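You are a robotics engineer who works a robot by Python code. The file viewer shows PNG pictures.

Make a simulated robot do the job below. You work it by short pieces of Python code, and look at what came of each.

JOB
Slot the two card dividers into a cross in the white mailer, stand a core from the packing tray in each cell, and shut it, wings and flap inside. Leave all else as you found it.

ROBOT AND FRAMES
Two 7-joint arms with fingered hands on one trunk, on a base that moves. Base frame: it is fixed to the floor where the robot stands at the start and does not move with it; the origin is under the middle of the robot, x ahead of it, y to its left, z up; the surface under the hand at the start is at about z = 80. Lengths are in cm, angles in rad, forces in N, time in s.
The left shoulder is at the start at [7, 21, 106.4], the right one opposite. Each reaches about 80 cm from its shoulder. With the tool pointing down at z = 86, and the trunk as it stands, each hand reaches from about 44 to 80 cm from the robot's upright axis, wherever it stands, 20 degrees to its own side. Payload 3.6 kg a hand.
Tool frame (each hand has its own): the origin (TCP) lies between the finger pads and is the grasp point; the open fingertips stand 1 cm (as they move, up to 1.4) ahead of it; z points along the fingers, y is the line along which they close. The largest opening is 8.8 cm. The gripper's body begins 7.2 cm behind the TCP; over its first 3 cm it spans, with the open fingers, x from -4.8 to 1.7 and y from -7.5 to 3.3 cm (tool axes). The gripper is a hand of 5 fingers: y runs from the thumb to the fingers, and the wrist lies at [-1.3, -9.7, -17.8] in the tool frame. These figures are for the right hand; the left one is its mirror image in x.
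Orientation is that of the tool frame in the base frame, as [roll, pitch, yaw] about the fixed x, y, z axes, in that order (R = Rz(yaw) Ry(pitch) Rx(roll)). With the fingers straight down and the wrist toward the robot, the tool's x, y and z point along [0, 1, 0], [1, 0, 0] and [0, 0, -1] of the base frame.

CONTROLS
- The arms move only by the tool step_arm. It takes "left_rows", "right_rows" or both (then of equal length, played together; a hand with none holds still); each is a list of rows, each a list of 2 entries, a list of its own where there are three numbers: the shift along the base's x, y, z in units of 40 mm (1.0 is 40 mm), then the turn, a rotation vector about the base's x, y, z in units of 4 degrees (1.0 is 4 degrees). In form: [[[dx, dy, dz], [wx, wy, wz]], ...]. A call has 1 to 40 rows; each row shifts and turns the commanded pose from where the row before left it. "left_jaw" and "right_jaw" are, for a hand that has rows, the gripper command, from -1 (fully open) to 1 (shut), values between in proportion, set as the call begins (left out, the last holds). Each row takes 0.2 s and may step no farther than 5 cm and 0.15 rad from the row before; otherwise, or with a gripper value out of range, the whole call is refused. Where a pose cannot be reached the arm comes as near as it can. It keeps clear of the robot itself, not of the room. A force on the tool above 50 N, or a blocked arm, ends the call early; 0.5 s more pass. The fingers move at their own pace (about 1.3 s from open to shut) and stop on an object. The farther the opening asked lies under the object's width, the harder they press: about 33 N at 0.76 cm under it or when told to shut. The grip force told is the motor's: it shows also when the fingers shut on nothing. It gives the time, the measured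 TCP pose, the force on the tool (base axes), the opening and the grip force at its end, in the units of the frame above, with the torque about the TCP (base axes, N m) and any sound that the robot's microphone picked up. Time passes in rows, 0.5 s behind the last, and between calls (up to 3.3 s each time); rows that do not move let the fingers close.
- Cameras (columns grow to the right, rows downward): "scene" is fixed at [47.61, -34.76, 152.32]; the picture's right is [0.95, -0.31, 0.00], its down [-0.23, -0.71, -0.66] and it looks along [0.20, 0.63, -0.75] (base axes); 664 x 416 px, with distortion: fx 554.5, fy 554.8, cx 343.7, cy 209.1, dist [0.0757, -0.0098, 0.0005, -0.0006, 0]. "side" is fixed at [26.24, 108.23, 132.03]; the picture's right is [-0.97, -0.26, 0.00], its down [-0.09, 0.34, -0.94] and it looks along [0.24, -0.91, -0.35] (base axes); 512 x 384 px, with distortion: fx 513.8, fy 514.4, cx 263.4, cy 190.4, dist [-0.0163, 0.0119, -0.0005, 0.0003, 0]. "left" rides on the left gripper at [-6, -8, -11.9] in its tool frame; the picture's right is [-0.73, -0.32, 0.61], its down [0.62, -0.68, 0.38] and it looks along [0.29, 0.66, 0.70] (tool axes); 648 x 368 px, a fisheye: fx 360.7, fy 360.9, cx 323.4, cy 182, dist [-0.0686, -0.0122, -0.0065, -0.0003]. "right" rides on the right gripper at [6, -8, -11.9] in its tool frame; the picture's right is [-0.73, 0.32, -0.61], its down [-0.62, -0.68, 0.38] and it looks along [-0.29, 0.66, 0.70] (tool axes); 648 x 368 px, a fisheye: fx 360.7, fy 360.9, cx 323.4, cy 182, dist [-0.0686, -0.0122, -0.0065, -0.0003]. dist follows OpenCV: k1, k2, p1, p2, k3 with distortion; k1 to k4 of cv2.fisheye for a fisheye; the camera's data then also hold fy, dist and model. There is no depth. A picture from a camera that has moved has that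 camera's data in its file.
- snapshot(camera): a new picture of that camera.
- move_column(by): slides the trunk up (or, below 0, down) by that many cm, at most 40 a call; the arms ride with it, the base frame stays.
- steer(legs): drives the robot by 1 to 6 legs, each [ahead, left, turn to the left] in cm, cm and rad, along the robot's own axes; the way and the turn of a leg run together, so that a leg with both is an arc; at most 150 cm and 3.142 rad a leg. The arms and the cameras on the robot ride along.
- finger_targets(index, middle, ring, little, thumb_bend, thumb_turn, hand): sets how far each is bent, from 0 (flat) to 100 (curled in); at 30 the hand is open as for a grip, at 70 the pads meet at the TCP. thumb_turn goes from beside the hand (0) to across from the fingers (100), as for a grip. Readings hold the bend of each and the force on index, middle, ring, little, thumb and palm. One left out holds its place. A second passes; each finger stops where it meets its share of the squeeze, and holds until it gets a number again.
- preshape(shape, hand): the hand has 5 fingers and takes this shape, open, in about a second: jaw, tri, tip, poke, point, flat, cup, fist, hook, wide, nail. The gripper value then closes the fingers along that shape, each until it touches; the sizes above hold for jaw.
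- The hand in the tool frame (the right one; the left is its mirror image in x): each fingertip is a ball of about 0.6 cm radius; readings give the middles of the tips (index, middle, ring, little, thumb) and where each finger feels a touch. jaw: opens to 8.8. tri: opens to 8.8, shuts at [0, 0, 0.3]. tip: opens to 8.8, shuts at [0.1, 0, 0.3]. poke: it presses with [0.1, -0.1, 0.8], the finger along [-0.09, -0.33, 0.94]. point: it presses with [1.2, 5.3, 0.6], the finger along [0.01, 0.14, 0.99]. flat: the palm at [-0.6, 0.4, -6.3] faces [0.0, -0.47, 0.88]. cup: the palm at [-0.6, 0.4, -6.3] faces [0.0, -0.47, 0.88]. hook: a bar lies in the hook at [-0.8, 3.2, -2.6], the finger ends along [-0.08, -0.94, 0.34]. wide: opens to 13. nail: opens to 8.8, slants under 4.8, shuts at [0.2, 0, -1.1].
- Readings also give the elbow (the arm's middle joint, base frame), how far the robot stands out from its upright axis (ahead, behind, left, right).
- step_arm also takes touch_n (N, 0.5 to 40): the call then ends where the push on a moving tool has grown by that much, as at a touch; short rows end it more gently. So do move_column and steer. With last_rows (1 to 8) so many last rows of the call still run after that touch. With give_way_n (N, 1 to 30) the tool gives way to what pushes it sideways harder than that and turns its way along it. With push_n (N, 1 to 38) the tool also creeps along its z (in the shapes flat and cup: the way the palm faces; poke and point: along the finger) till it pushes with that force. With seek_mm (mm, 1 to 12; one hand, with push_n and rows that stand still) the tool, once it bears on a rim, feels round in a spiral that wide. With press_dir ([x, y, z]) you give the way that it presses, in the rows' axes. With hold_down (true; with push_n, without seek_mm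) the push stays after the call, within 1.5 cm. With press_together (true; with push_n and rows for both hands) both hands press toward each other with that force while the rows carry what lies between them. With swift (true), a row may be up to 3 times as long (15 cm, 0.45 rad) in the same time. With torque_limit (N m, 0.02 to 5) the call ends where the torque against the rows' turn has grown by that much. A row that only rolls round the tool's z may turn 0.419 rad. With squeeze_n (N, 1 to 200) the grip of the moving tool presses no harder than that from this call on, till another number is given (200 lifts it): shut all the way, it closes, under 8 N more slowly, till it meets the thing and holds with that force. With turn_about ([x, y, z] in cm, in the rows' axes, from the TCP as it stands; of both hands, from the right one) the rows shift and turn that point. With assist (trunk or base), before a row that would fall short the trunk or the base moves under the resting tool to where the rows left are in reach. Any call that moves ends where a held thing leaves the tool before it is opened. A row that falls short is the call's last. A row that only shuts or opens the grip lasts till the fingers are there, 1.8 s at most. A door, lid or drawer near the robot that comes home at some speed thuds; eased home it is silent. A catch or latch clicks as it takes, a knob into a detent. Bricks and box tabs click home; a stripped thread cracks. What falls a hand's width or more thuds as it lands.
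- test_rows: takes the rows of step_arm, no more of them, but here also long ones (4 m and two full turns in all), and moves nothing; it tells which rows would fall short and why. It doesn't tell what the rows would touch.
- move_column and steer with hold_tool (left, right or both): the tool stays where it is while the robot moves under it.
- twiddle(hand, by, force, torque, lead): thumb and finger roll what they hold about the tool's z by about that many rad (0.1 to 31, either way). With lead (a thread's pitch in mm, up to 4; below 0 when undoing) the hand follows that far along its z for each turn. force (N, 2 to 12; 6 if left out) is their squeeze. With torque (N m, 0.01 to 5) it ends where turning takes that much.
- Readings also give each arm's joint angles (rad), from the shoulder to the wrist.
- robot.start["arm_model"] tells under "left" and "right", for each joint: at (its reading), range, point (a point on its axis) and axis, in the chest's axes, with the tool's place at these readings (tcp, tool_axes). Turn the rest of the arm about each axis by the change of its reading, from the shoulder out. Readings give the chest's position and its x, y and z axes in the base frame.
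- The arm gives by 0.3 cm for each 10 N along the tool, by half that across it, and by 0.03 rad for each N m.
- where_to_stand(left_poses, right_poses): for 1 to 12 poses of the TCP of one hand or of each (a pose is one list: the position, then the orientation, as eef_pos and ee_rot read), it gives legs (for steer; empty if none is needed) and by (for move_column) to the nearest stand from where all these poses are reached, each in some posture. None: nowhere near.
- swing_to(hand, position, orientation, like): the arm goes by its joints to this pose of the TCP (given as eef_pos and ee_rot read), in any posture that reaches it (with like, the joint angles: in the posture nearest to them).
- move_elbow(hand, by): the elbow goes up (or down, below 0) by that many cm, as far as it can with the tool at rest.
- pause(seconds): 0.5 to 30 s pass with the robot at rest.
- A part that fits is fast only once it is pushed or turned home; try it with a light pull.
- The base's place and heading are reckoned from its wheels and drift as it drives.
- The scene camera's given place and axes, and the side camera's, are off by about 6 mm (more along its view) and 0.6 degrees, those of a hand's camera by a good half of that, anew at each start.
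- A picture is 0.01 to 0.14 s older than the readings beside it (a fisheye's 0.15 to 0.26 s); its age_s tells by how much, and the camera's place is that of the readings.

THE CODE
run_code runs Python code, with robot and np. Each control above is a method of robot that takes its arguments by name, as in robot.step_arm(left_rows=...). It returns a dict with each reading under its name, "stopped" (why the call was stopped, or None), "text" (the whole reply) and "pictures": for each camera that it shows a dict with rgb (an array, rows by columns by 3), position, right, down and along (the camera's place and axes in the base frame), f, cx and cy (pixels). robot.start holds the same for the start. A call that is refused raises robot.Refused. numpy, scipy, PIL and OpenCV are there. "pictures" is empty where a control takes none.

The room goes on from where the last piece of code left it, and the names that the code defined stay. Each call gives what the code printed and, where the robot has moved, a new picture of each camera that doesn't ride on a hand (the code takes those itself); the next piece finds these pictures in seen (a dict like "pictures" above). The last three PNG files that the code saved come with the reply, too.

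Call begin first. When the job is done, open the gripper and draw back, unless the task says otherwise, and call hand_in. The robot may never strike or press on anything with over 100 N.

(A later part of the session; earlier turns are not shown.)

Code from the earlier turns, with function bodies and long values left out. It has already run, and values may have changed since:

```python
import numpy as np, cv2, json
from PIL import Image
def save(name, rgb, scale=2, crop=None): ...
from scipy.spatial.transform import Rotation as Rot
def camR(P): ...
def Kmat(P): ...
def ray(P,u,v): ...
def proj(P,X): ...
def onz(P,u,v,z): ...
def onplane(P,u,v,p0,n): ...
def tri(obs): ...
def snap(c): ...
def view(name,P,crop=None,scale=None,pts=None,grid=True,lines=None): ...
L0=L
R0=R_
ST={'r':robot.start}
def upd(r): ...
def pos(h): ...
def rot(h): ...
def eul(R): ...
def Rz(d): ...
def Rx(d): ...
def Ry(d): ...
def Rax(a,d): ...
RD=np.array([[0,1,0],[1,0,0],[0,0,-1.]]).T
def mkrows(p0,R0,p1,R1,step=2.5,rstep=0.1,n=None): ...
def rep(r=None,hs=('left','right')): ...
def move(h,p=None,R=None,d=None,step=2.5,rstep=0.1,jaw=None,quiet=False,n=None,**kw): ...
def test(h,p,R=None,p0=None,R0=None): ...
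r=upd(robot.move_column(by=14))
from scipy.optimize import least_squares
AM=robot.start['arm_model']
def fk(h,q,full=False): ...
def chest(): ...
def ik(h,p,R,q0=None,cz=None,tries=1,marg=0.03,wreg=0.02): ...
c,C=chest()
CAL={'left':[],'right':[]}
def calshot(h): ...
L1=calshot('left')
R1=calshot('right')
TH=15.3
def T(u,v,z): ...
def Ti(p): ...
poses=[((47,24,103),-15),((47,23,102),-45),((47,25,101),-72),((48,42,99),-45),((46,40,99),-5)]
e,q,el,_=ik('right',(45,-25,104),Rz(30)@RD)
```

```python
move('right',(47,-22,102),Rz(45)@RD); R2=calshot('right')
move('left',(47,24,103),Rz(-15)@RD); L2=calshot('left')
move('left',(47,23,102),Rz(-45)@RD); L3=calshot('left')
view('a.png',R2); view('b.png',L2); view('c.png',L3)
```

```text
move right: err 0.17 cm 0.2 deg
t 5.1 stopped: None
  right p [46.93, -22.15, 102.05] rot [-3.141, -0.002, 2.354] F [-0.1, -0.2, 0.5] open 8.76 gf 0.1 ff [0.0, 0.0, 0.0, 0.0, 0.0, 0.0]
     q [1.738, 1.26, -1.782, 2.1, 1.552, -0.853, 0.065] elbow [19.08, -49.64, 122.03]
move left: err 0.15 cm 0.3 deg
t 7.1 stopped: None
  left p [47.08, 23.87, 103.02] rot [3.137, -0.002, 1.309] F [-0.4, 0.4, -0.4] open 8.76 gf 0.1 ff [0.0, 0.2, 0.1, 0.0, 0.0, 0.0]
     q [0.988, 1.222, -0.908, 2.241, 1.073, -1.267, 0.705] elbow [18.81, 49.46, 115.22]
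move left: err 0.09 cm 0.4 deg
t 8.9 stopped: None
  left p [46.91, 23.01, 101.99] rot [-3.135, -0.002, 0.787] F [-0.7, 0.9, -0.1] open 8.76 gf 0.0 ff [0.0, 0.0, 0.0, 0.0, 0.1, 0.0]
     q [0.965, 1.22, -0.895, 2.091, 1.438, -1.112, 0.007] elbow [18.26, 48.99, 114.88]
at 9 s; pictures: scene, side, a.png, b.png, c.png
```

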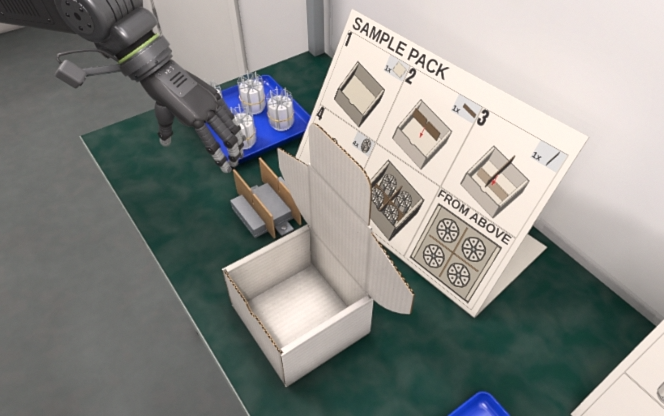

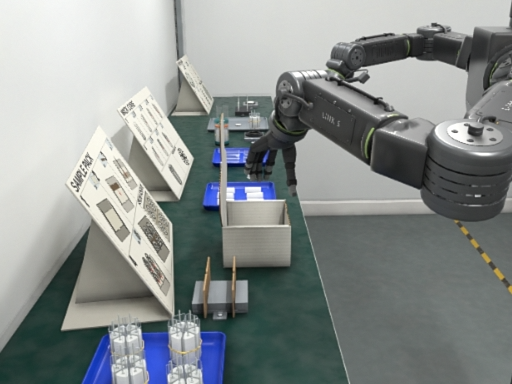

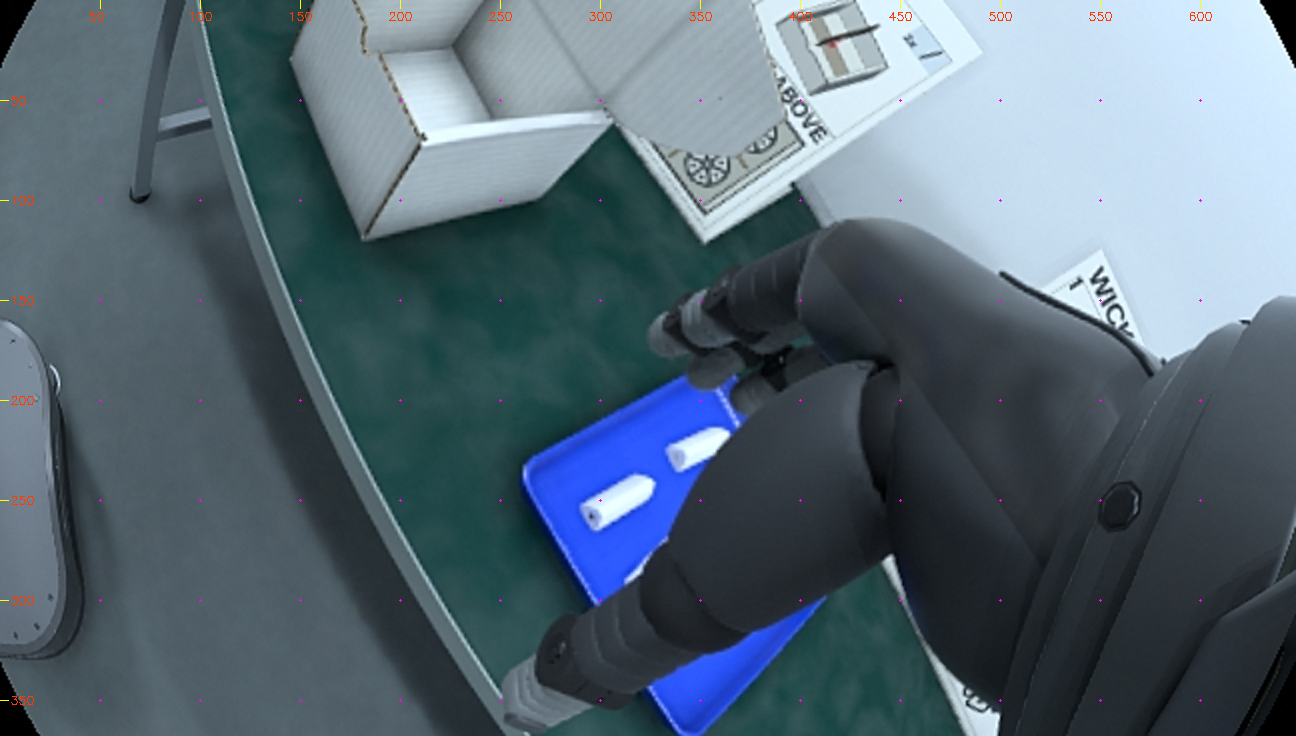

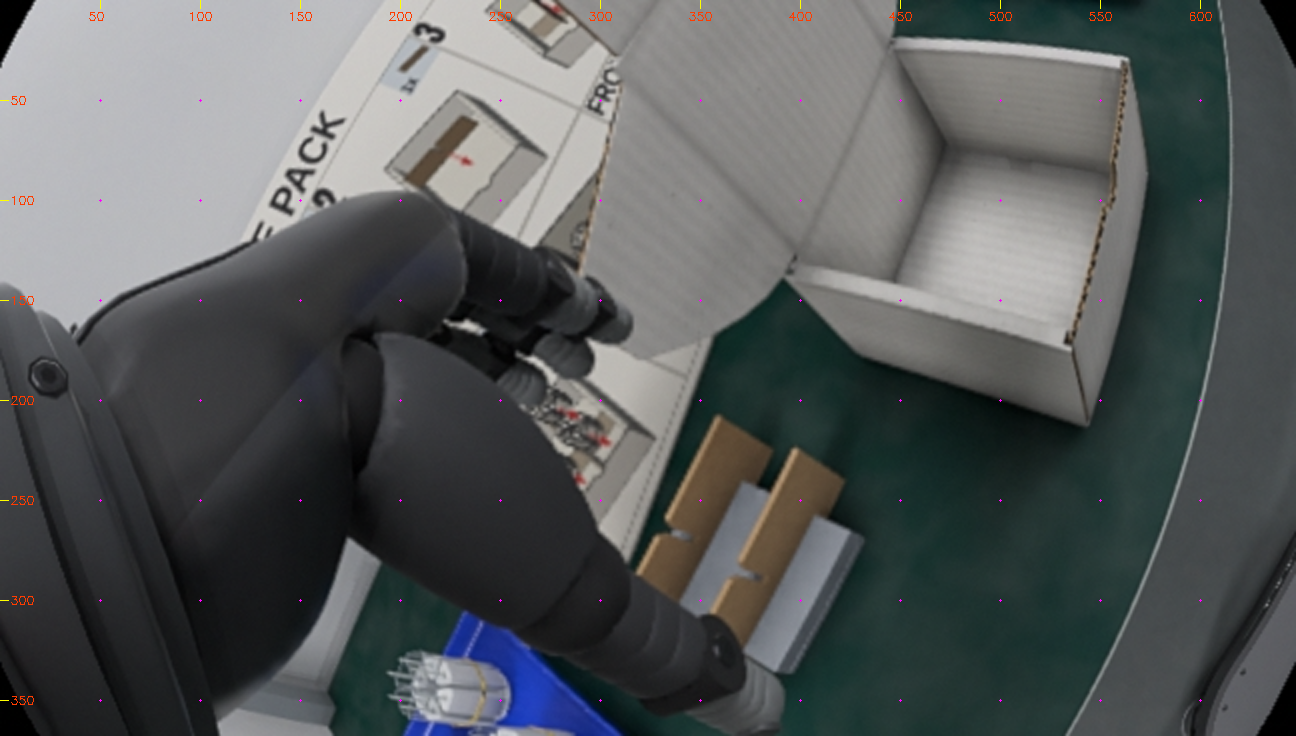

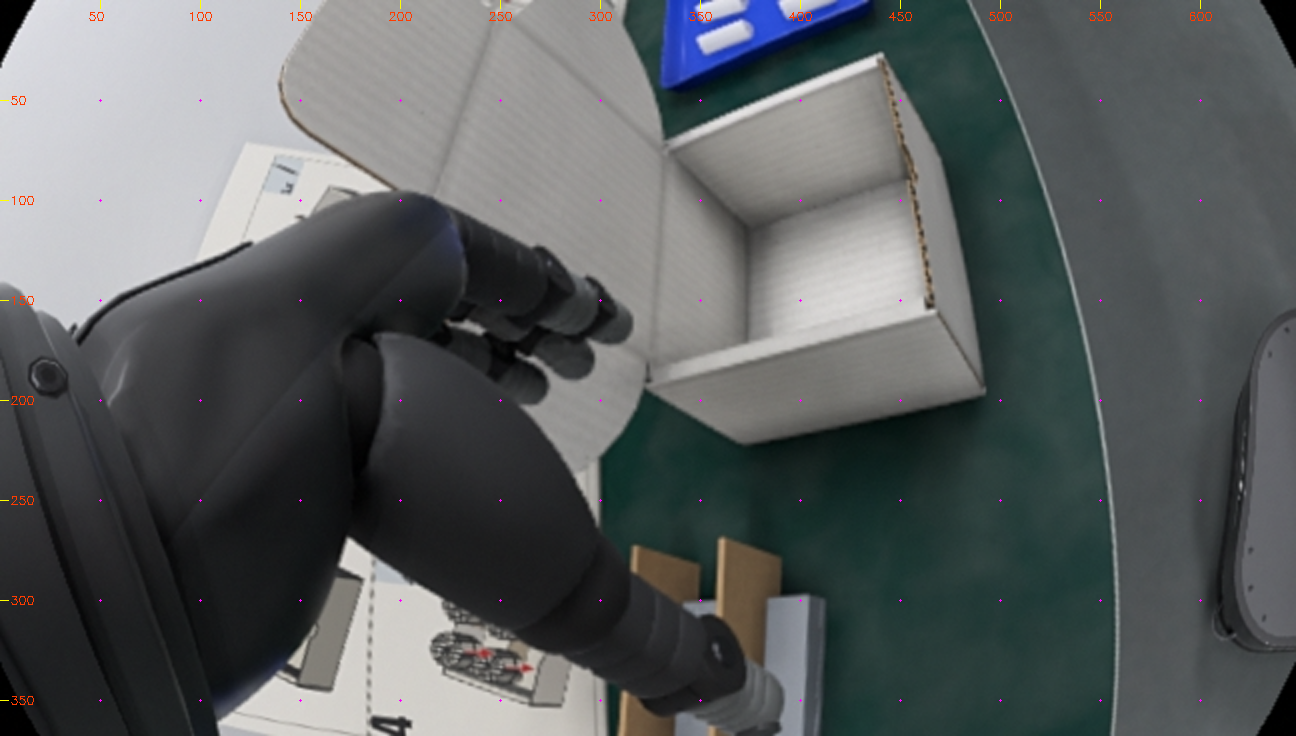

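```python
S1=snap('scene'); D1=snap('side')
move('left',(49,41,97),Rz(-45)@RD,quiet=True); L4=calshot('left')
move('left',(47,39,95),Rz(15)@RD,quiet=True); L5=calshot('left')
move('left',(50,50,97),Rz(10)@RD,quiet=True); L6=calshot('left')
view('a.png',L4); view('b.png',L5); view('c.png',L6)
rep()
```

```text
t 16.0 stopped: None
  left p [49.92, 50.11, 97.07] rot [3.142, -0.001, 1.743] F [-0.3, 0.2, -0.2] open 8.76 gf 0.1 ff [0.0, 0.0, 0.0, 0.0, 0.1, 0.0]
     q [0.707, 1.517, -0.846, 1.702, 1.23, -0.84, 0.469] elbow [10.77, 51.55, 119.02]
  right p [46.92, -21.89, 102.03] rot [-3.141, -0.002, 2.354] F [0.8, -0.2, 0.5] open 8.76 gf 0.0 ff [0.0, 0.0, 0.0, 0.0, 0.0, 0.0]
     q [1.766, 1.257, -1.819, 2.098, 1.553, -0.84, 0.068] elbow [19.1, -49.29, 122.25]
at 16 s; pictures: scene, side, a.png, b.png, c.png
```

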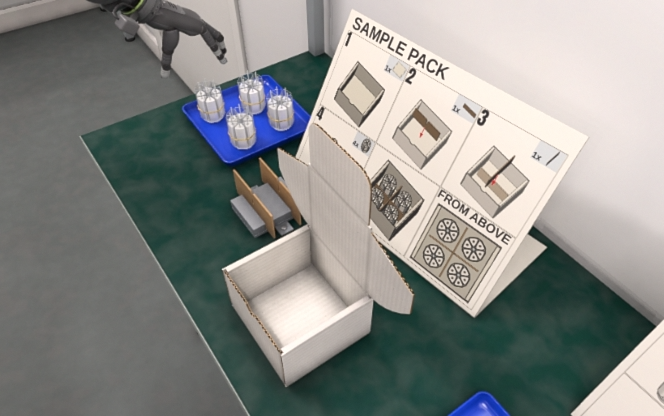

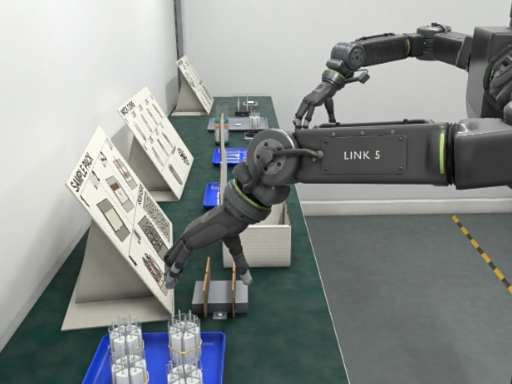

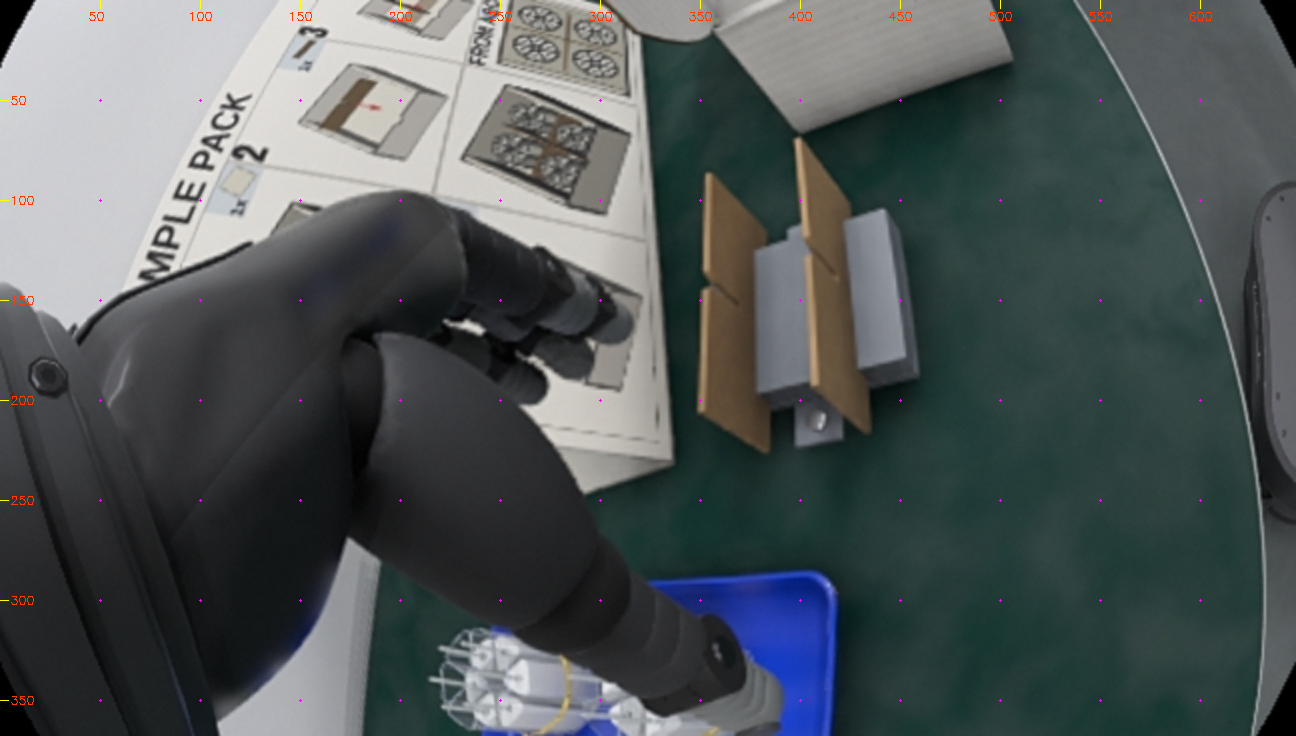

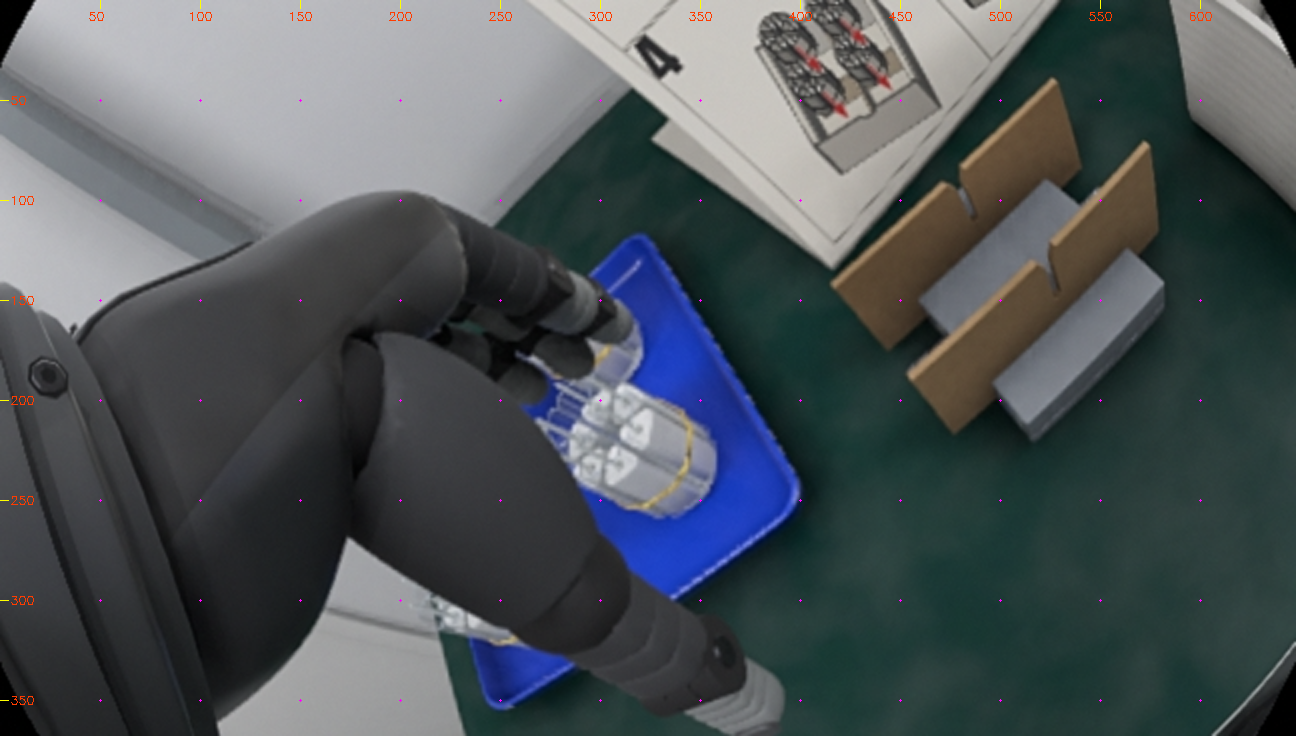

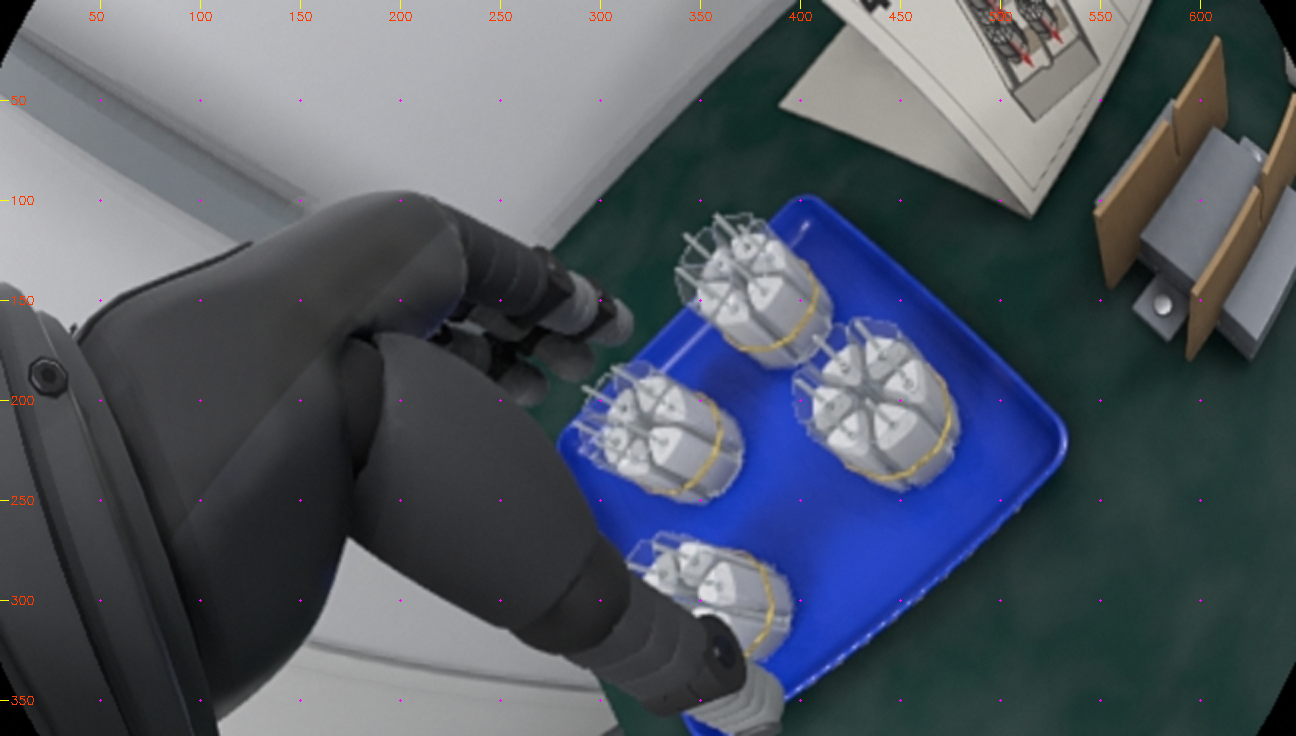

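```python
move('right',(52,-12,98),Rz(80)@RD,quiet=True); R3=calshot('right')
move('right',(49,-4,101),Rz(45)@RD,quiet=True); R4=calshot('right')
move('right',(47,3,101),Rz(20)@RD,quiet=True); R5=calshot('right')
view('a.png',R3); view('b.png',R4); view('c.png',R5)
rep()
```

```text
t 22.3 stopped: None
  left p [49.88, 49.97, 96.98] rot [3.142, -0.001, 1.743] F [0.5, 1.2, 0.4] open 8.76 gf 0.1 ff [0.0, 0.0, 0.1, 0.0, 0.0, 0.0]
     q [0.707, 1.518, -0.846, 1.709, 1.225, -0.841, 0.476] elbow [10.79, 51.43, 119.16]
  right p [46.71, 3.09, 100.97] rot [3.14, -0.001, 1.927] F [0.0, 1.0, 0.6] open 8.76 gf 0.1 ff [0.0, 0.0, 0.0, 0.0, 0.0, 0.0]
     q [1.74, 0.4, -1.805, 2.033, 0.976, -1.204, 1.45] elbow [36.06, -30.25, 124.76]
at 22 s; pictures: scene, side, a.png, b.png, c.png
```

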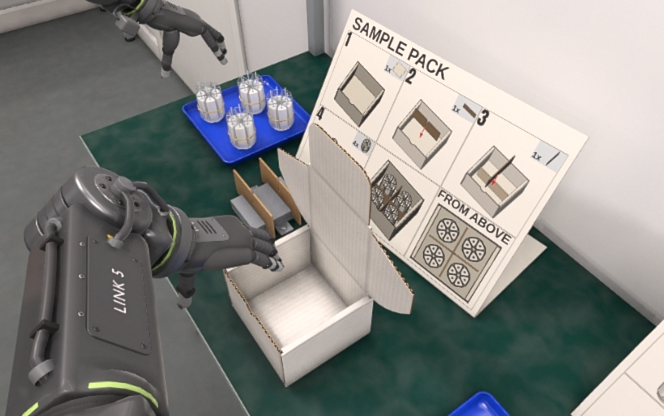

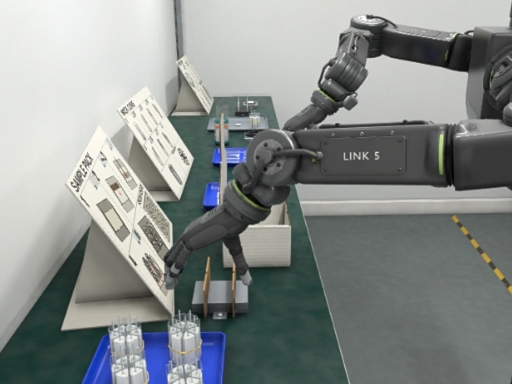

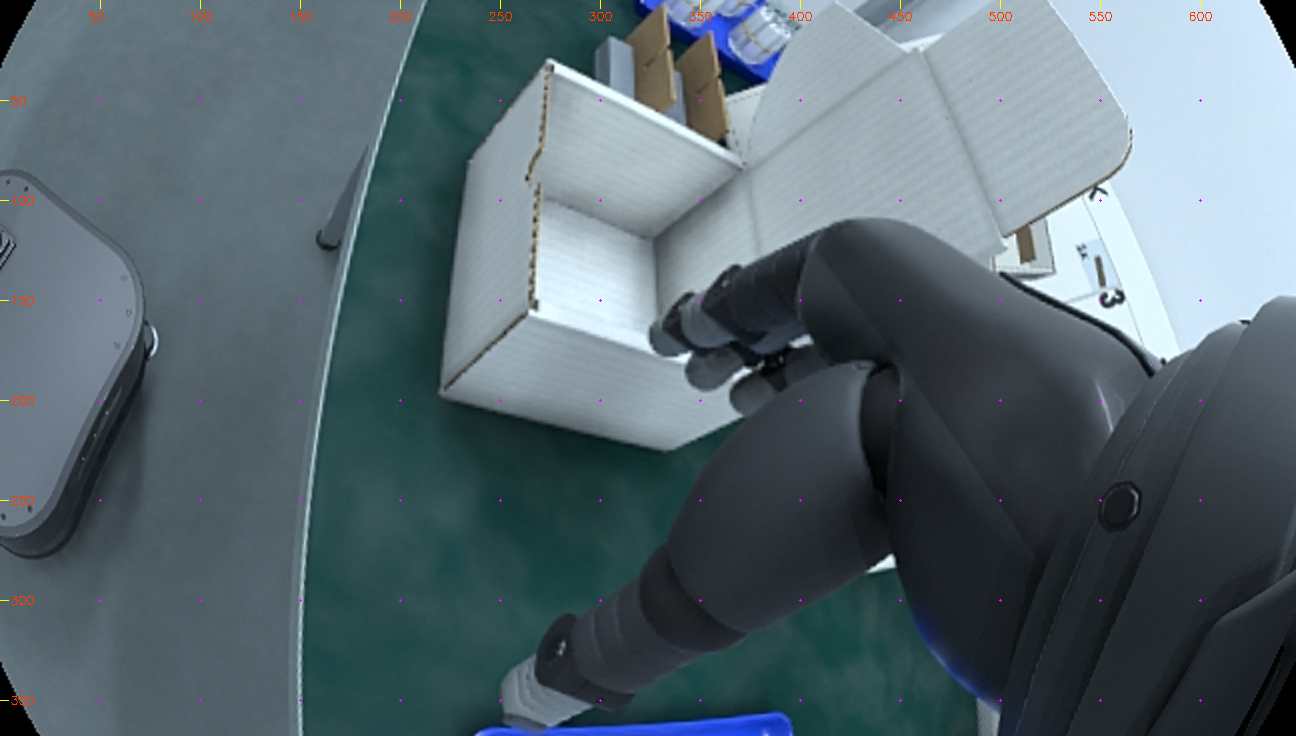

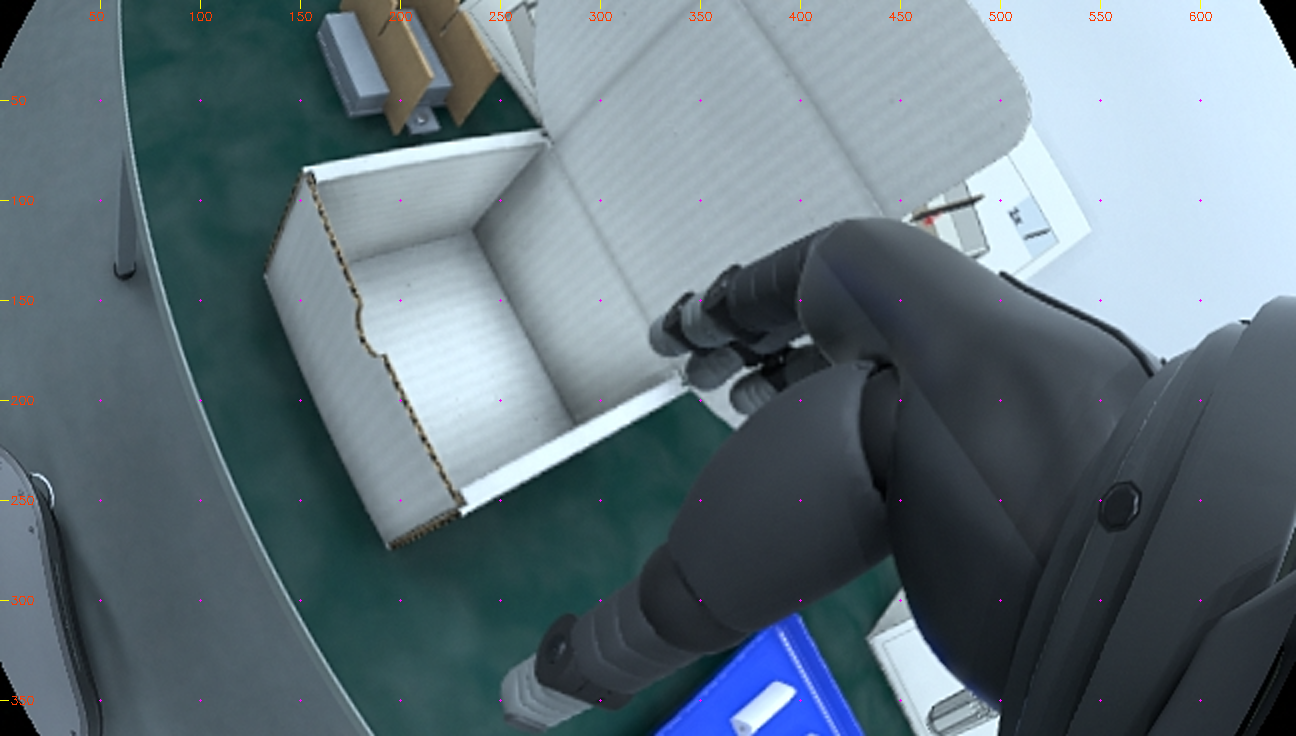

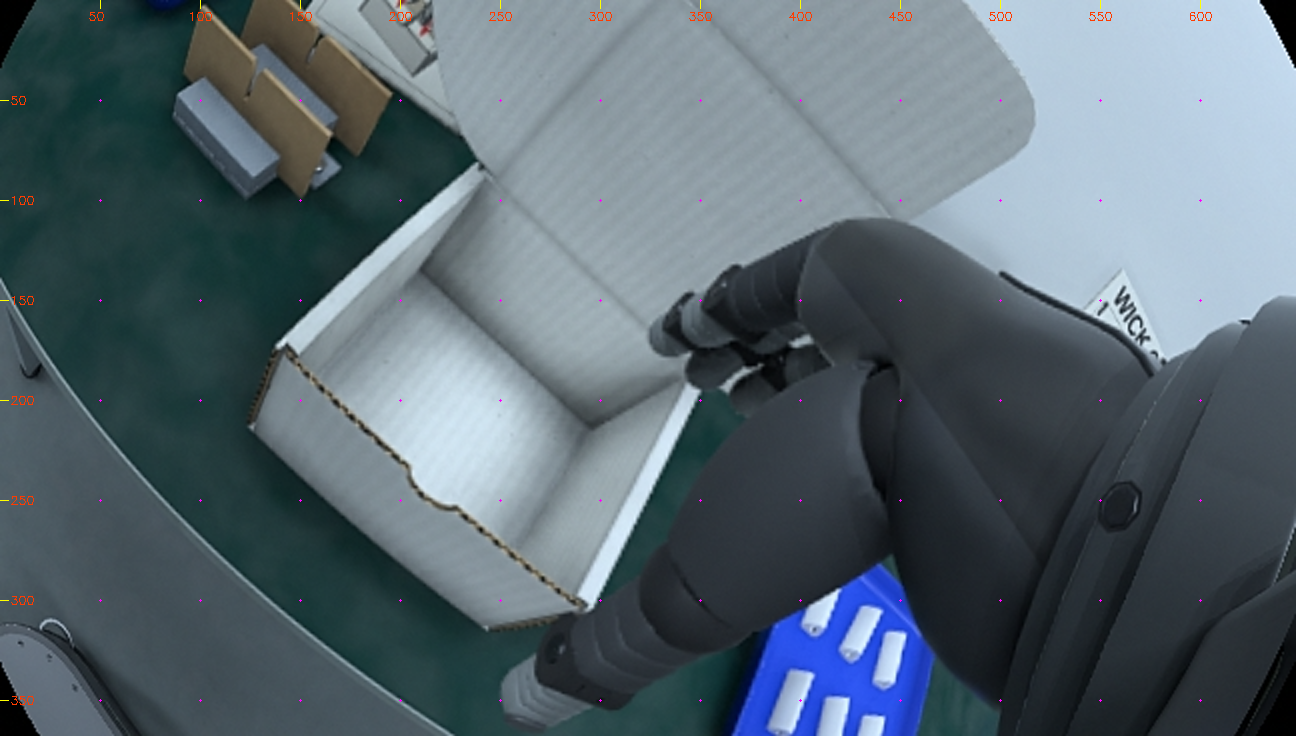

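```python
move('right',(47,-22,102),Rz(45)@RD,quiet=True)
OBS2={
'L0':dict(FLb=(1245,298),BLb=(971,156),FLt=(1263,130),Amt=(875,219),Apt=(637,525),Bmt=(776,173),Bpt=(569,441),Amb=(930,300),Apb=(730,559)),
'L1':dict(FLb=(1215,420),BLb=(1028,299),FLt=(1233,348),BLt=(997,210),iBRb=(1128,130),Amt=(975,376),Apt=(812,584),Bmt=(901,328),Bpt=(751,522),Amb=(999,416),Apb=(857,597),Bmb=(934,372),Bpb=(801,543),bdL=(752,483)),
'L2':dict(FLb=(1088,426),BLb=(858,354),FLt=(1073,350),BLt=(785,278),FRt=(1129,57),BRt=(894,38),FRb=(1148,175),iBRb=(946,144),Amt=(795,448),Bmt=(718,415),Amb=(844,481),Bmb=(771,448)),
'L3':dict(FLb=(985,394),BLb=(744,444),FLt=(936,309),BLt=(648,387),FRt=(882,53),BRt=(665,142),FRb=(941,160),iBRb=(750,227),Amt=(722,538),Bmt=(635,546),Amb=(781,558),Bmb=(700,566)),
'L4':dict(FLb=(1012,61),BLb=(802,132),Amt=(798,138),Apt=(814,385),Apb=(869,433),Bmt=(709,173),Bpt=(701,412),Bpb=(767,452),bdL=(674,464)),
'L5':dict(BLb=(1190,115),Amt=(1146,142),Apt=(908,374),Apb=(954,433),Amb=(1158,231),Bmt=(1054,79),Bpt=(832,285),Bpb=(888,349),Bmb=(1081,167),bdL=(833,268)),
'L6':dict(Bmt=(1218,37),Bpt=(1095,212),Bpb=(1110,288),Apt=(1192,294),Apb=(1189,359),bdL=(1031,217)),
'R0':dict(FRb=(231,436),FRt=(257,352),BRt=(391,93),iBLb=(128,105)),
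'R1':dict(FRb=(213,501),FRt=(226,462),FLt=(8,336),BRt=(311,249),iBLb=(118,235)),
'R2':dict(FRb=(364,241),BRb=(537,200),FRt=(424,145),BRt=(612,121),FLb=(291,60),iBLb=(454,46),bdR=(705,243)),
'R3':dict(FRb=(441,394),BRb=(667,450),FRt=(531,319),FLt=(550,59),FLb=(469,162),iBLb=(654,238)),
'R4':dict(FRb=(390,548),FRt=(462,516),FLt=(304,168),FLb=(264,275),iBLb=(473,230),BLt=(545,129),Amt=(432,77),Amb=(396,134),Bmt=(498,70),Bmb=(459,125)),
'R5':dict(FRb=(486,629),FRt=(590,610),FLt=(277,345),FLb=(250,427),iBLb=(421,270),iBRb=(592,428),BLt=(479,162),Amt=(331,133),Amb=(304,198),Bmt=(391,94),Bmb=(358,155),Apt=(204,6)),
}
OBS={k:{n:((u+.5)/2-.5,(v+.5)/2-.5) for n,(u,v) in d.items()} for k,d in OBS2.items()}
OBS['S1']=dict(FLt=(222,269),FLb=(232,306),FRb=(286.5,386),FRt=(283,355),BRb=(370,331),BRt=(372.5,299),iBLb=(311,264),Apt=(233,169),Bpt=(259.5,157.5),Amt=(272.5,220),Amb=(274,237.5),bdR=(474,316.5))
OBS['D1']=dict(FLt=(290.5,226),FLb=(290,266),BLb=(223.5,266),Amt=(234,256.5),Apt=(233,289),Apb=(233,317),Bmt=(208.5,257),Bpt=(204,290),Bpb=(205,317),bdL=(174,318))
VW={k:globals()[k] for k in OBS}
def corr(P,x,x2=None):
    Q=dict(P); R=camR(P).T
    Q['position']=P['position']+R@x[:3]; R=R@Rot.from_rotvec(x[3:6]).as_matrix()
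    if x2 is not None:
        Q['position']=Q['position']+x2[:3]; R=Rot.from_rotvec(x2[3:6]).as_matrix()@R
    Q['right'],Q['down'],Q['along']=R.T
    return Q
names=sorted({n for d in OBS.values() for n in d})
X0=np.array([tri([(VW[k],*OBS[k][n]) for k in OBS if n in OBS[k]])[0] for n in names])
cams='LRSD'; hv=[k for k in OBS if k[0] in 'LR']
def unpack(x):
    cx={c:x[6*i:6*i+6] for i,c in enumerate(cams)}; o=24
    vx={k:x[o+6*i:o+6*i+6] for i,k in enumerate(hv)}; o+=6*len(hv)
    return cx,vx,x[o:].reshape(-1,3)
def res(x):
    cx,vx,X=unpack(x); r=[]
    for k,d in OBS.items():
        Q=corr(VW[k],cx[k[0]],vx.get(k))
        r.append(((proj(Q,X[[names.index(n) for n in d]])-np.array(list(d.values())))/0.8).ravel())
    for c in cams:
        s=0.35 if c in 'LR' else 0.7; r.append(cx[c]/np.array([s,s,s*1.3]+[np.radians(s)]*3))
    for k in hv: r.append(vx[k]/np.array([.07]*3+[.002]*3))
    return np.concatenate(r)
o=least_squares(res,np.r_[np.zeros(24+6*len(hv)),X0.ravel()],loss='soft_l1',f_scale=1.5)
CX,vx,X=unpack(o.x); print('rms',np.sqrt(np.mean(o.fun**2)))
for c in cams: print(c,CX[c][:3],np.degrees(CX[c][3:]))
for k in hv: print(k,vx[k][:3],np.degrees(vx[k][3:]))
for n,x in zip(names,X): print(n,x,Ti(x))
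PT=dict(zip(names,X))
```

```text
rms 0.6281084583844063
L [0.15 0.41 0.47] [ 0.09 -0.15 -0.48]
R [ 0.39  0.06 -0.16] [-0.01 -0.28 -0.13]
S [-0.08 -0.29 -0.07] [-0.16  0.89  0.19]
D [-0.33 -0.28 -0.58] [ 0.42 -0.33 -0.04]
L0 [-0.03  0.03  0.03] [ 0.04 -0.04 -0.02]
L1 [-0.01  0.   -0.09] [-0.02  0.02 -0.03]
L2 [ 0.01 -0.03 -0.06] [ 0.01  0.12 -0.01]
L3 [0.   0.02 0.04] [-0.02 -0.03  0.11]
L4 [-0.    0.01 -0.  ] [-0.01  0.01  0.02]
L5 [-0.   -0.05  0.03] [-0.03 -0.04 -0.1 ]
L6 [0.05 0.03 0.01] [ 0.04 -0.04  0.07]
R0 [0.03 0.02 0.02] [ 0.1  -0.05 -0.01]
R1 [-0.04 -0.03 -0.03] [-0.1   0.08  0.01]
R2 [ 0.05 -0.01  0.03] [ 0.05 -0.1  -0.06]
R3 [-0.02 -0.    0.02] [ 0.    0.01 -0.09]
R4 [-0.05  0.03 -0.03] [-0.03  0.14  0.13]
R5 [ 0.01 -0.02  0.01] [-0.03 -0.01  0.04]
Amb [55.62 22.7  80.39] [59.64  7.22 80.39]
Amt [55.78 22.73 85.94] [59.8   7.21 85.94]
Apb [52.   34.76 80.35] [59.33 19.81 80.35]
Apt [52.08 34.82 86.05] [59.42 19.84 86.05]
BLb [60.14 16.87 80.03] [62.46  0.4  80.03]
BLt [60.16 16.84 89.1 ] [62.47  0.37 89.1 ]
BRb [64.87  2.2  79.5 ] [ 63.15 -14.99  79.5 ]
BRt [64.6   1.79 89.12] [ 62.79 -15.32  89.12]
Bmb [60.48 24.17 80.35] [64.72  7.35 80.35]
Bmt [60.53 24.2  86.01] [64.77  7.37 86.01]
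Bpb [56.8  36.22 80.42] [64.34 19.95 80.42]
Bpt [56.88 36.28 86.03] [64.43 19.98 86.03]
FLb [46.67 12.65 79.8 ] [48.35 -0.12 79.8 ]
FLt [46.59 12.73 89.24] [48.3  -0.02 89.24]
FRb [51.13 -2.16 79.82] [ 48.75 -15.57  79.82]
FRt [51.23 -2.32 89.09] [ 48.8  -15.75  89.09]
bdL [62.36 37.39 80.03] [70.01 19.61 80.03]
bdR [80.22 -0.62 80.04] [ 77.21 -21.77  80.04]
iBLb [59.75 15.55 80.69] [61.74 -0.77 80.69]
iBRb [63.87  2.65 80.46] [ 62.3  -14.3   80.46]
at 25 s; pictures: scene, side
```

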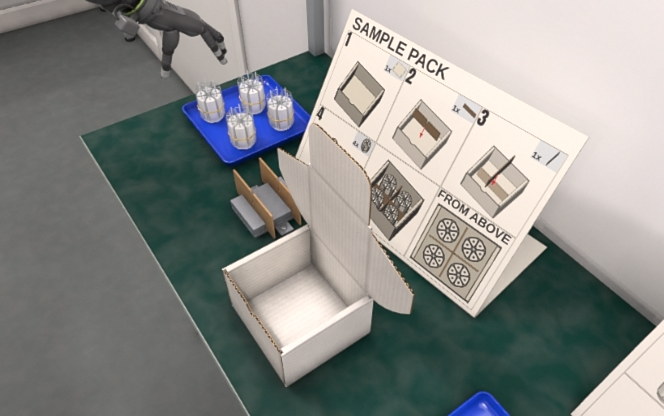

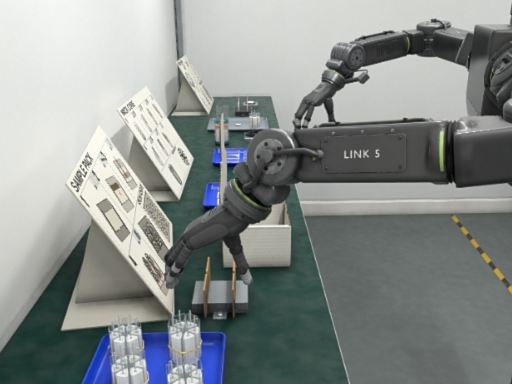

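```python
TH=17.0
CM={'left':'L','right':'R','scene':'S','side':'D'}
def fix(P,c): return corr(P,CX[CM[c]])
def shot(c):
    P=snap(c); Q=fix(P,c); Q['raw']=P; Q['cam']=c
    if c in('left','right'):
        Q['tp']=pos(c); Q['tR']=rot(c); Q['tips']=np.array(ST['r'][c+'_fingertips'])
    return Q
def tips(h): return pos(h)+np.array(ST['r'][h+'_fingertips'])@rot(h).T
def sph(P,c,r):
    d=c-P['position']; d/=np.linalg.norm(d); a=np.cross(d,[0.1,0.2,1]); a/=np.linalg.norm(a); b=np.cross(d,a)
    t=np.linspace(0,2*np.pi,17); q=c+r*(np.outer(np.cos(t),a)+np.outer(np.sin(t),b))
    return list(zip(q[:-1],q[1:]))
def toolcam(h,x=None):
    P=CAL[h][0]; Q=dict(P); s=-1 if h=='left' else 1
    Q['position']=np.array([6.*s,-8,-11.9]); A=np.mean([ (p['tR'].T@camR(p).T) for p in CAL[h]],0)
    U,_,Vt=np.linalg.svd(A); Q['right'],Q['down'],Q['along']=(U@Vt).T
    return corr(Q,CX[CM[h]] if x is None else x)
for h,nm,P,cr in (('left','a.png',L4,(230,110,420,368)),('right','b.png',R2,(230,110,420,368))):
    print(np.mean([p['tR'].T@(p['position']-p['tp']) for p in CAL[h]],0))
    Q=toolcam(h); Q['rgb']=np.clip((P['rgb']/255.)**0.6*255,0,255).astype(np.uint8)
    tp=np.array(robot.start[h+'_fingertips'])
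    view(nm,Q,cr,scale=4,pts=tp,lines=sum([sph(Q,t,0.6) for t in tp],[]))
```

```text
[ -6.02  -7.95 -11.77]
[  5.95  -8.11 -11.88]
at 25 s; pictures: a.png, b.png
```

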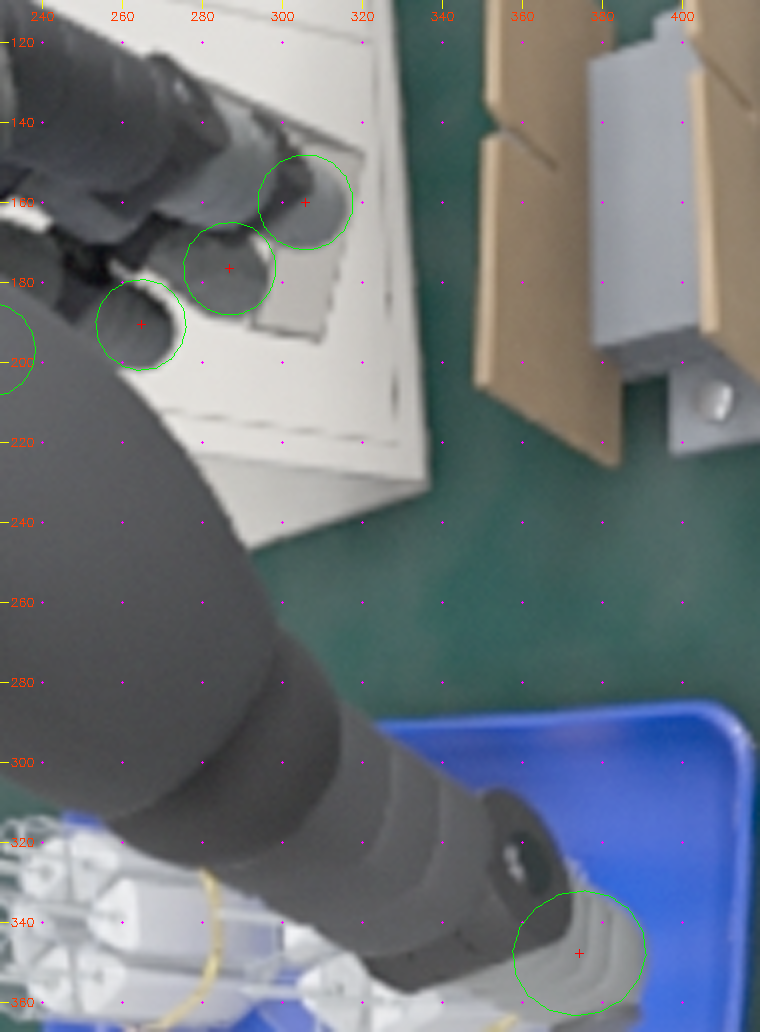

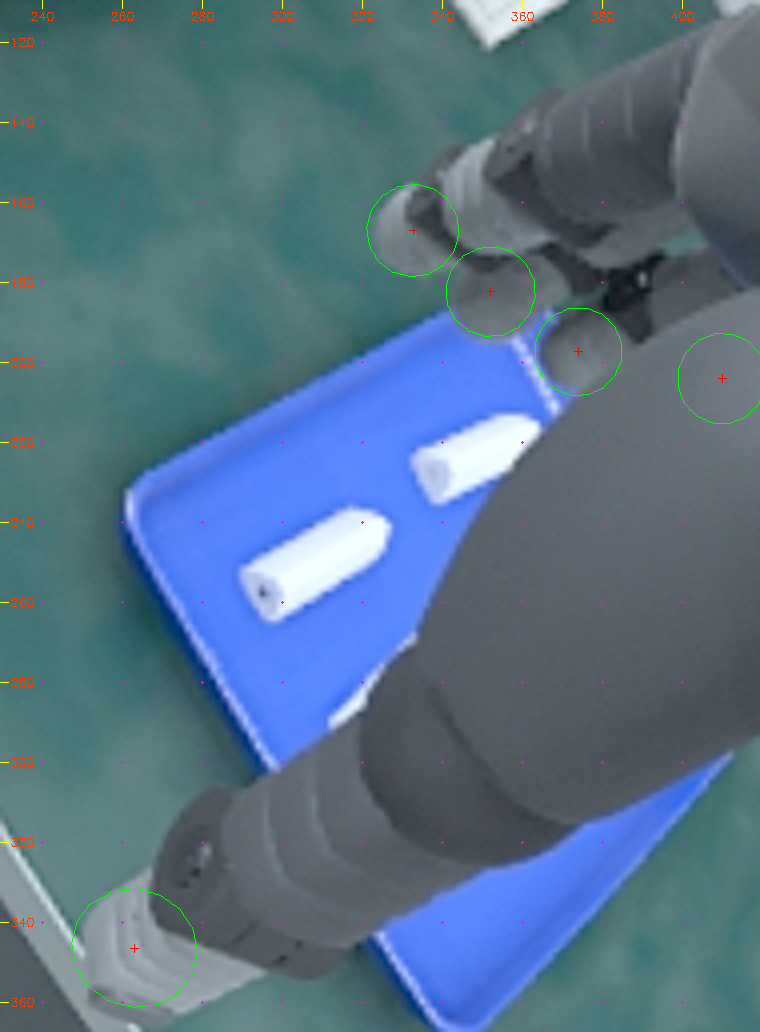

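```python
V={k:corr(VW[k],CX[k[0]],vx.get(k)) for k in VW}
for n in names: print(n,Ti(PT[n]))
def rect(P,o,a,b,ra,rb,ppc=40,gamma=1.0,gs=1,lab=True):
    # image of plane o + s*a + t*b ; s to right, t up
    s=np.arange(ra[0],ra[1],1/ppc); t=np.arange(rb[1],rb[0],-1/ppc)
    S,Tt=np.meshgrid(s,t); X=np.array(o)+S[...,None]*np.array(a)+Tt[...,None]*np.array(b)
    Xc=(X.reshape(-1,3)-P['position'])@camR(P).T
    if P.get('model')=='fisheye': uv=proj(P,X.reshape(-1,3))
    else:
        x=Xc[:,0]/Xc[:,2];y=Xc[:,1]/Xc[:,2];r2=x*x+y*y;k=P['dist'];f=1+k[0]*r2+k[1]*r2*r2
        uv=np.c_[P['f']*(x*f+2*k[2]*x*y+k[3]*(r2+2*x*x))+P['cx'],P['fy']*(y*f+k[2]*(r2+2*y*y)+2*k[3]*x*y)+P['cy']]
    uv=uv.reshape(*S.shape,2).astype(np.float32)
    im=cv2.remap(np.ascontiguousarray(P['rgb']),uv[...,0],uv[...,1],cv2.INTER_CUBIC)
    if gamma!=1: im=np.clip((im/255.)**gamma*255,0,255).astype(np.uint8)
    f=lambda s_,t_:(int(round((s_-ra[0])*ppc)),int(round((rb[1]-t_)*ppc)))
    for i in np.arange(np.ceil(ra[0]/gs)*gs,ra[1],gs):
        for j in np.arange(np.ceil(rb[0]/gs)*gs,rb[1],gs): cv2.circle(im,f(i,j),1,(255,0,255),-1)
        if lab: cv2.putText(im,'%g'%i,(f(i,0)[0]-8,12),cv2.FONT_HERSHEY_SIMPLEX,.38,(255,60,0),1)
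    if lab:
        for j in np.arange(np.ceil(rb[0]/gs)*gs,rb[1],gs): cv2.putText(im,'%g'%j,(2,f(0,j)[1]+4),cv2.FONT_HERSHEY_SIMPLEX,.38,(255,60,0),1)
    return im
def sv(name,*ims,ax=1):
    if ax==1:
        H=max(i.shape[0] for i in ims); ims=[np.pad(i,((0,H-i.shape[0]),(0,4),(0,0))) for i in ims]
    else:
        W=max(i.shape[1] for i in ims); ims=[np.pad(i,((0,4),(0,W-i.shape[1]),(0,0))) for i in ims]
    Image.fromarray(np.concatenate(ims,ax)).save(name)
EU,EV,EZ=T(1,0,0),T(0,1,0),T(0,0,1)
def topv(P,z,ru,rv,ppc=40,**k):  # right = -v (labels are -v), up = u
    return rect(P,(0,0,z),-EV,EU,(-rv[1],-rv[0]),ru,ppc,**k)
def frontv(P,u,rv,rz,ppc=40,**k): return rect(P,EU*u,-EV,EZ,(-rv[1],-rv[0]),rz,ppc,**k)
def sidev(P,v,ru,rz,ppc=40,**k): return rect(P,EV*v,EU,EZ,ru,rz,ppc,**k)
sv('a.png',topv(V['R4'],89.15,(46,65),(-19,1),36),topv(V['L3'],89.15,(46,65),(-19,1),36))
sv('b.png',frontv(V['S1'],62.3,(-27,9),(85,114),32))
sv('c.png',frontv(V['L0'],59.85,(4,20),(79,88),50),frontv(V['L5'],59.85,(4,20),(79,88),50),ax=0)
```

```text
Amb [59.83  5.45 80.39]
Amt [59.99  5.43 85.94]
Apb [59.89 18.04 80.35]
Apt [59.99 18.07 86.05]
BLb [62.45 -1.45 80.03]
BLt [62.46 -1.49 89.1 ]
BRb [ 62.68 -16.86  79.5 ]
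BRt [ 62.3  -17.17  89.12]
Bmb [64.91  5.43 80.35]
Bmt [64.96  5.45 86.01]
Bpb [64.91 18.03 80.42]
Bpt [65.   18.06 86.03]
FLb [48.33 -1.55 79.8 ]
FLt [48.27 -1.45 89.24]
FRb [ 48.26 -17.01  79.82]
FRt [ 48.31 -17.19  89.09]
bdL [70.56 17.53 80.03]
bdR [ 76.53 -24.05  80.04]
iBLb [61.69 -2.6  80.69]
iBRb [ 61.85 -16.14  80.46]
at 25 s; pictures: a.png, b.png, c.png
```

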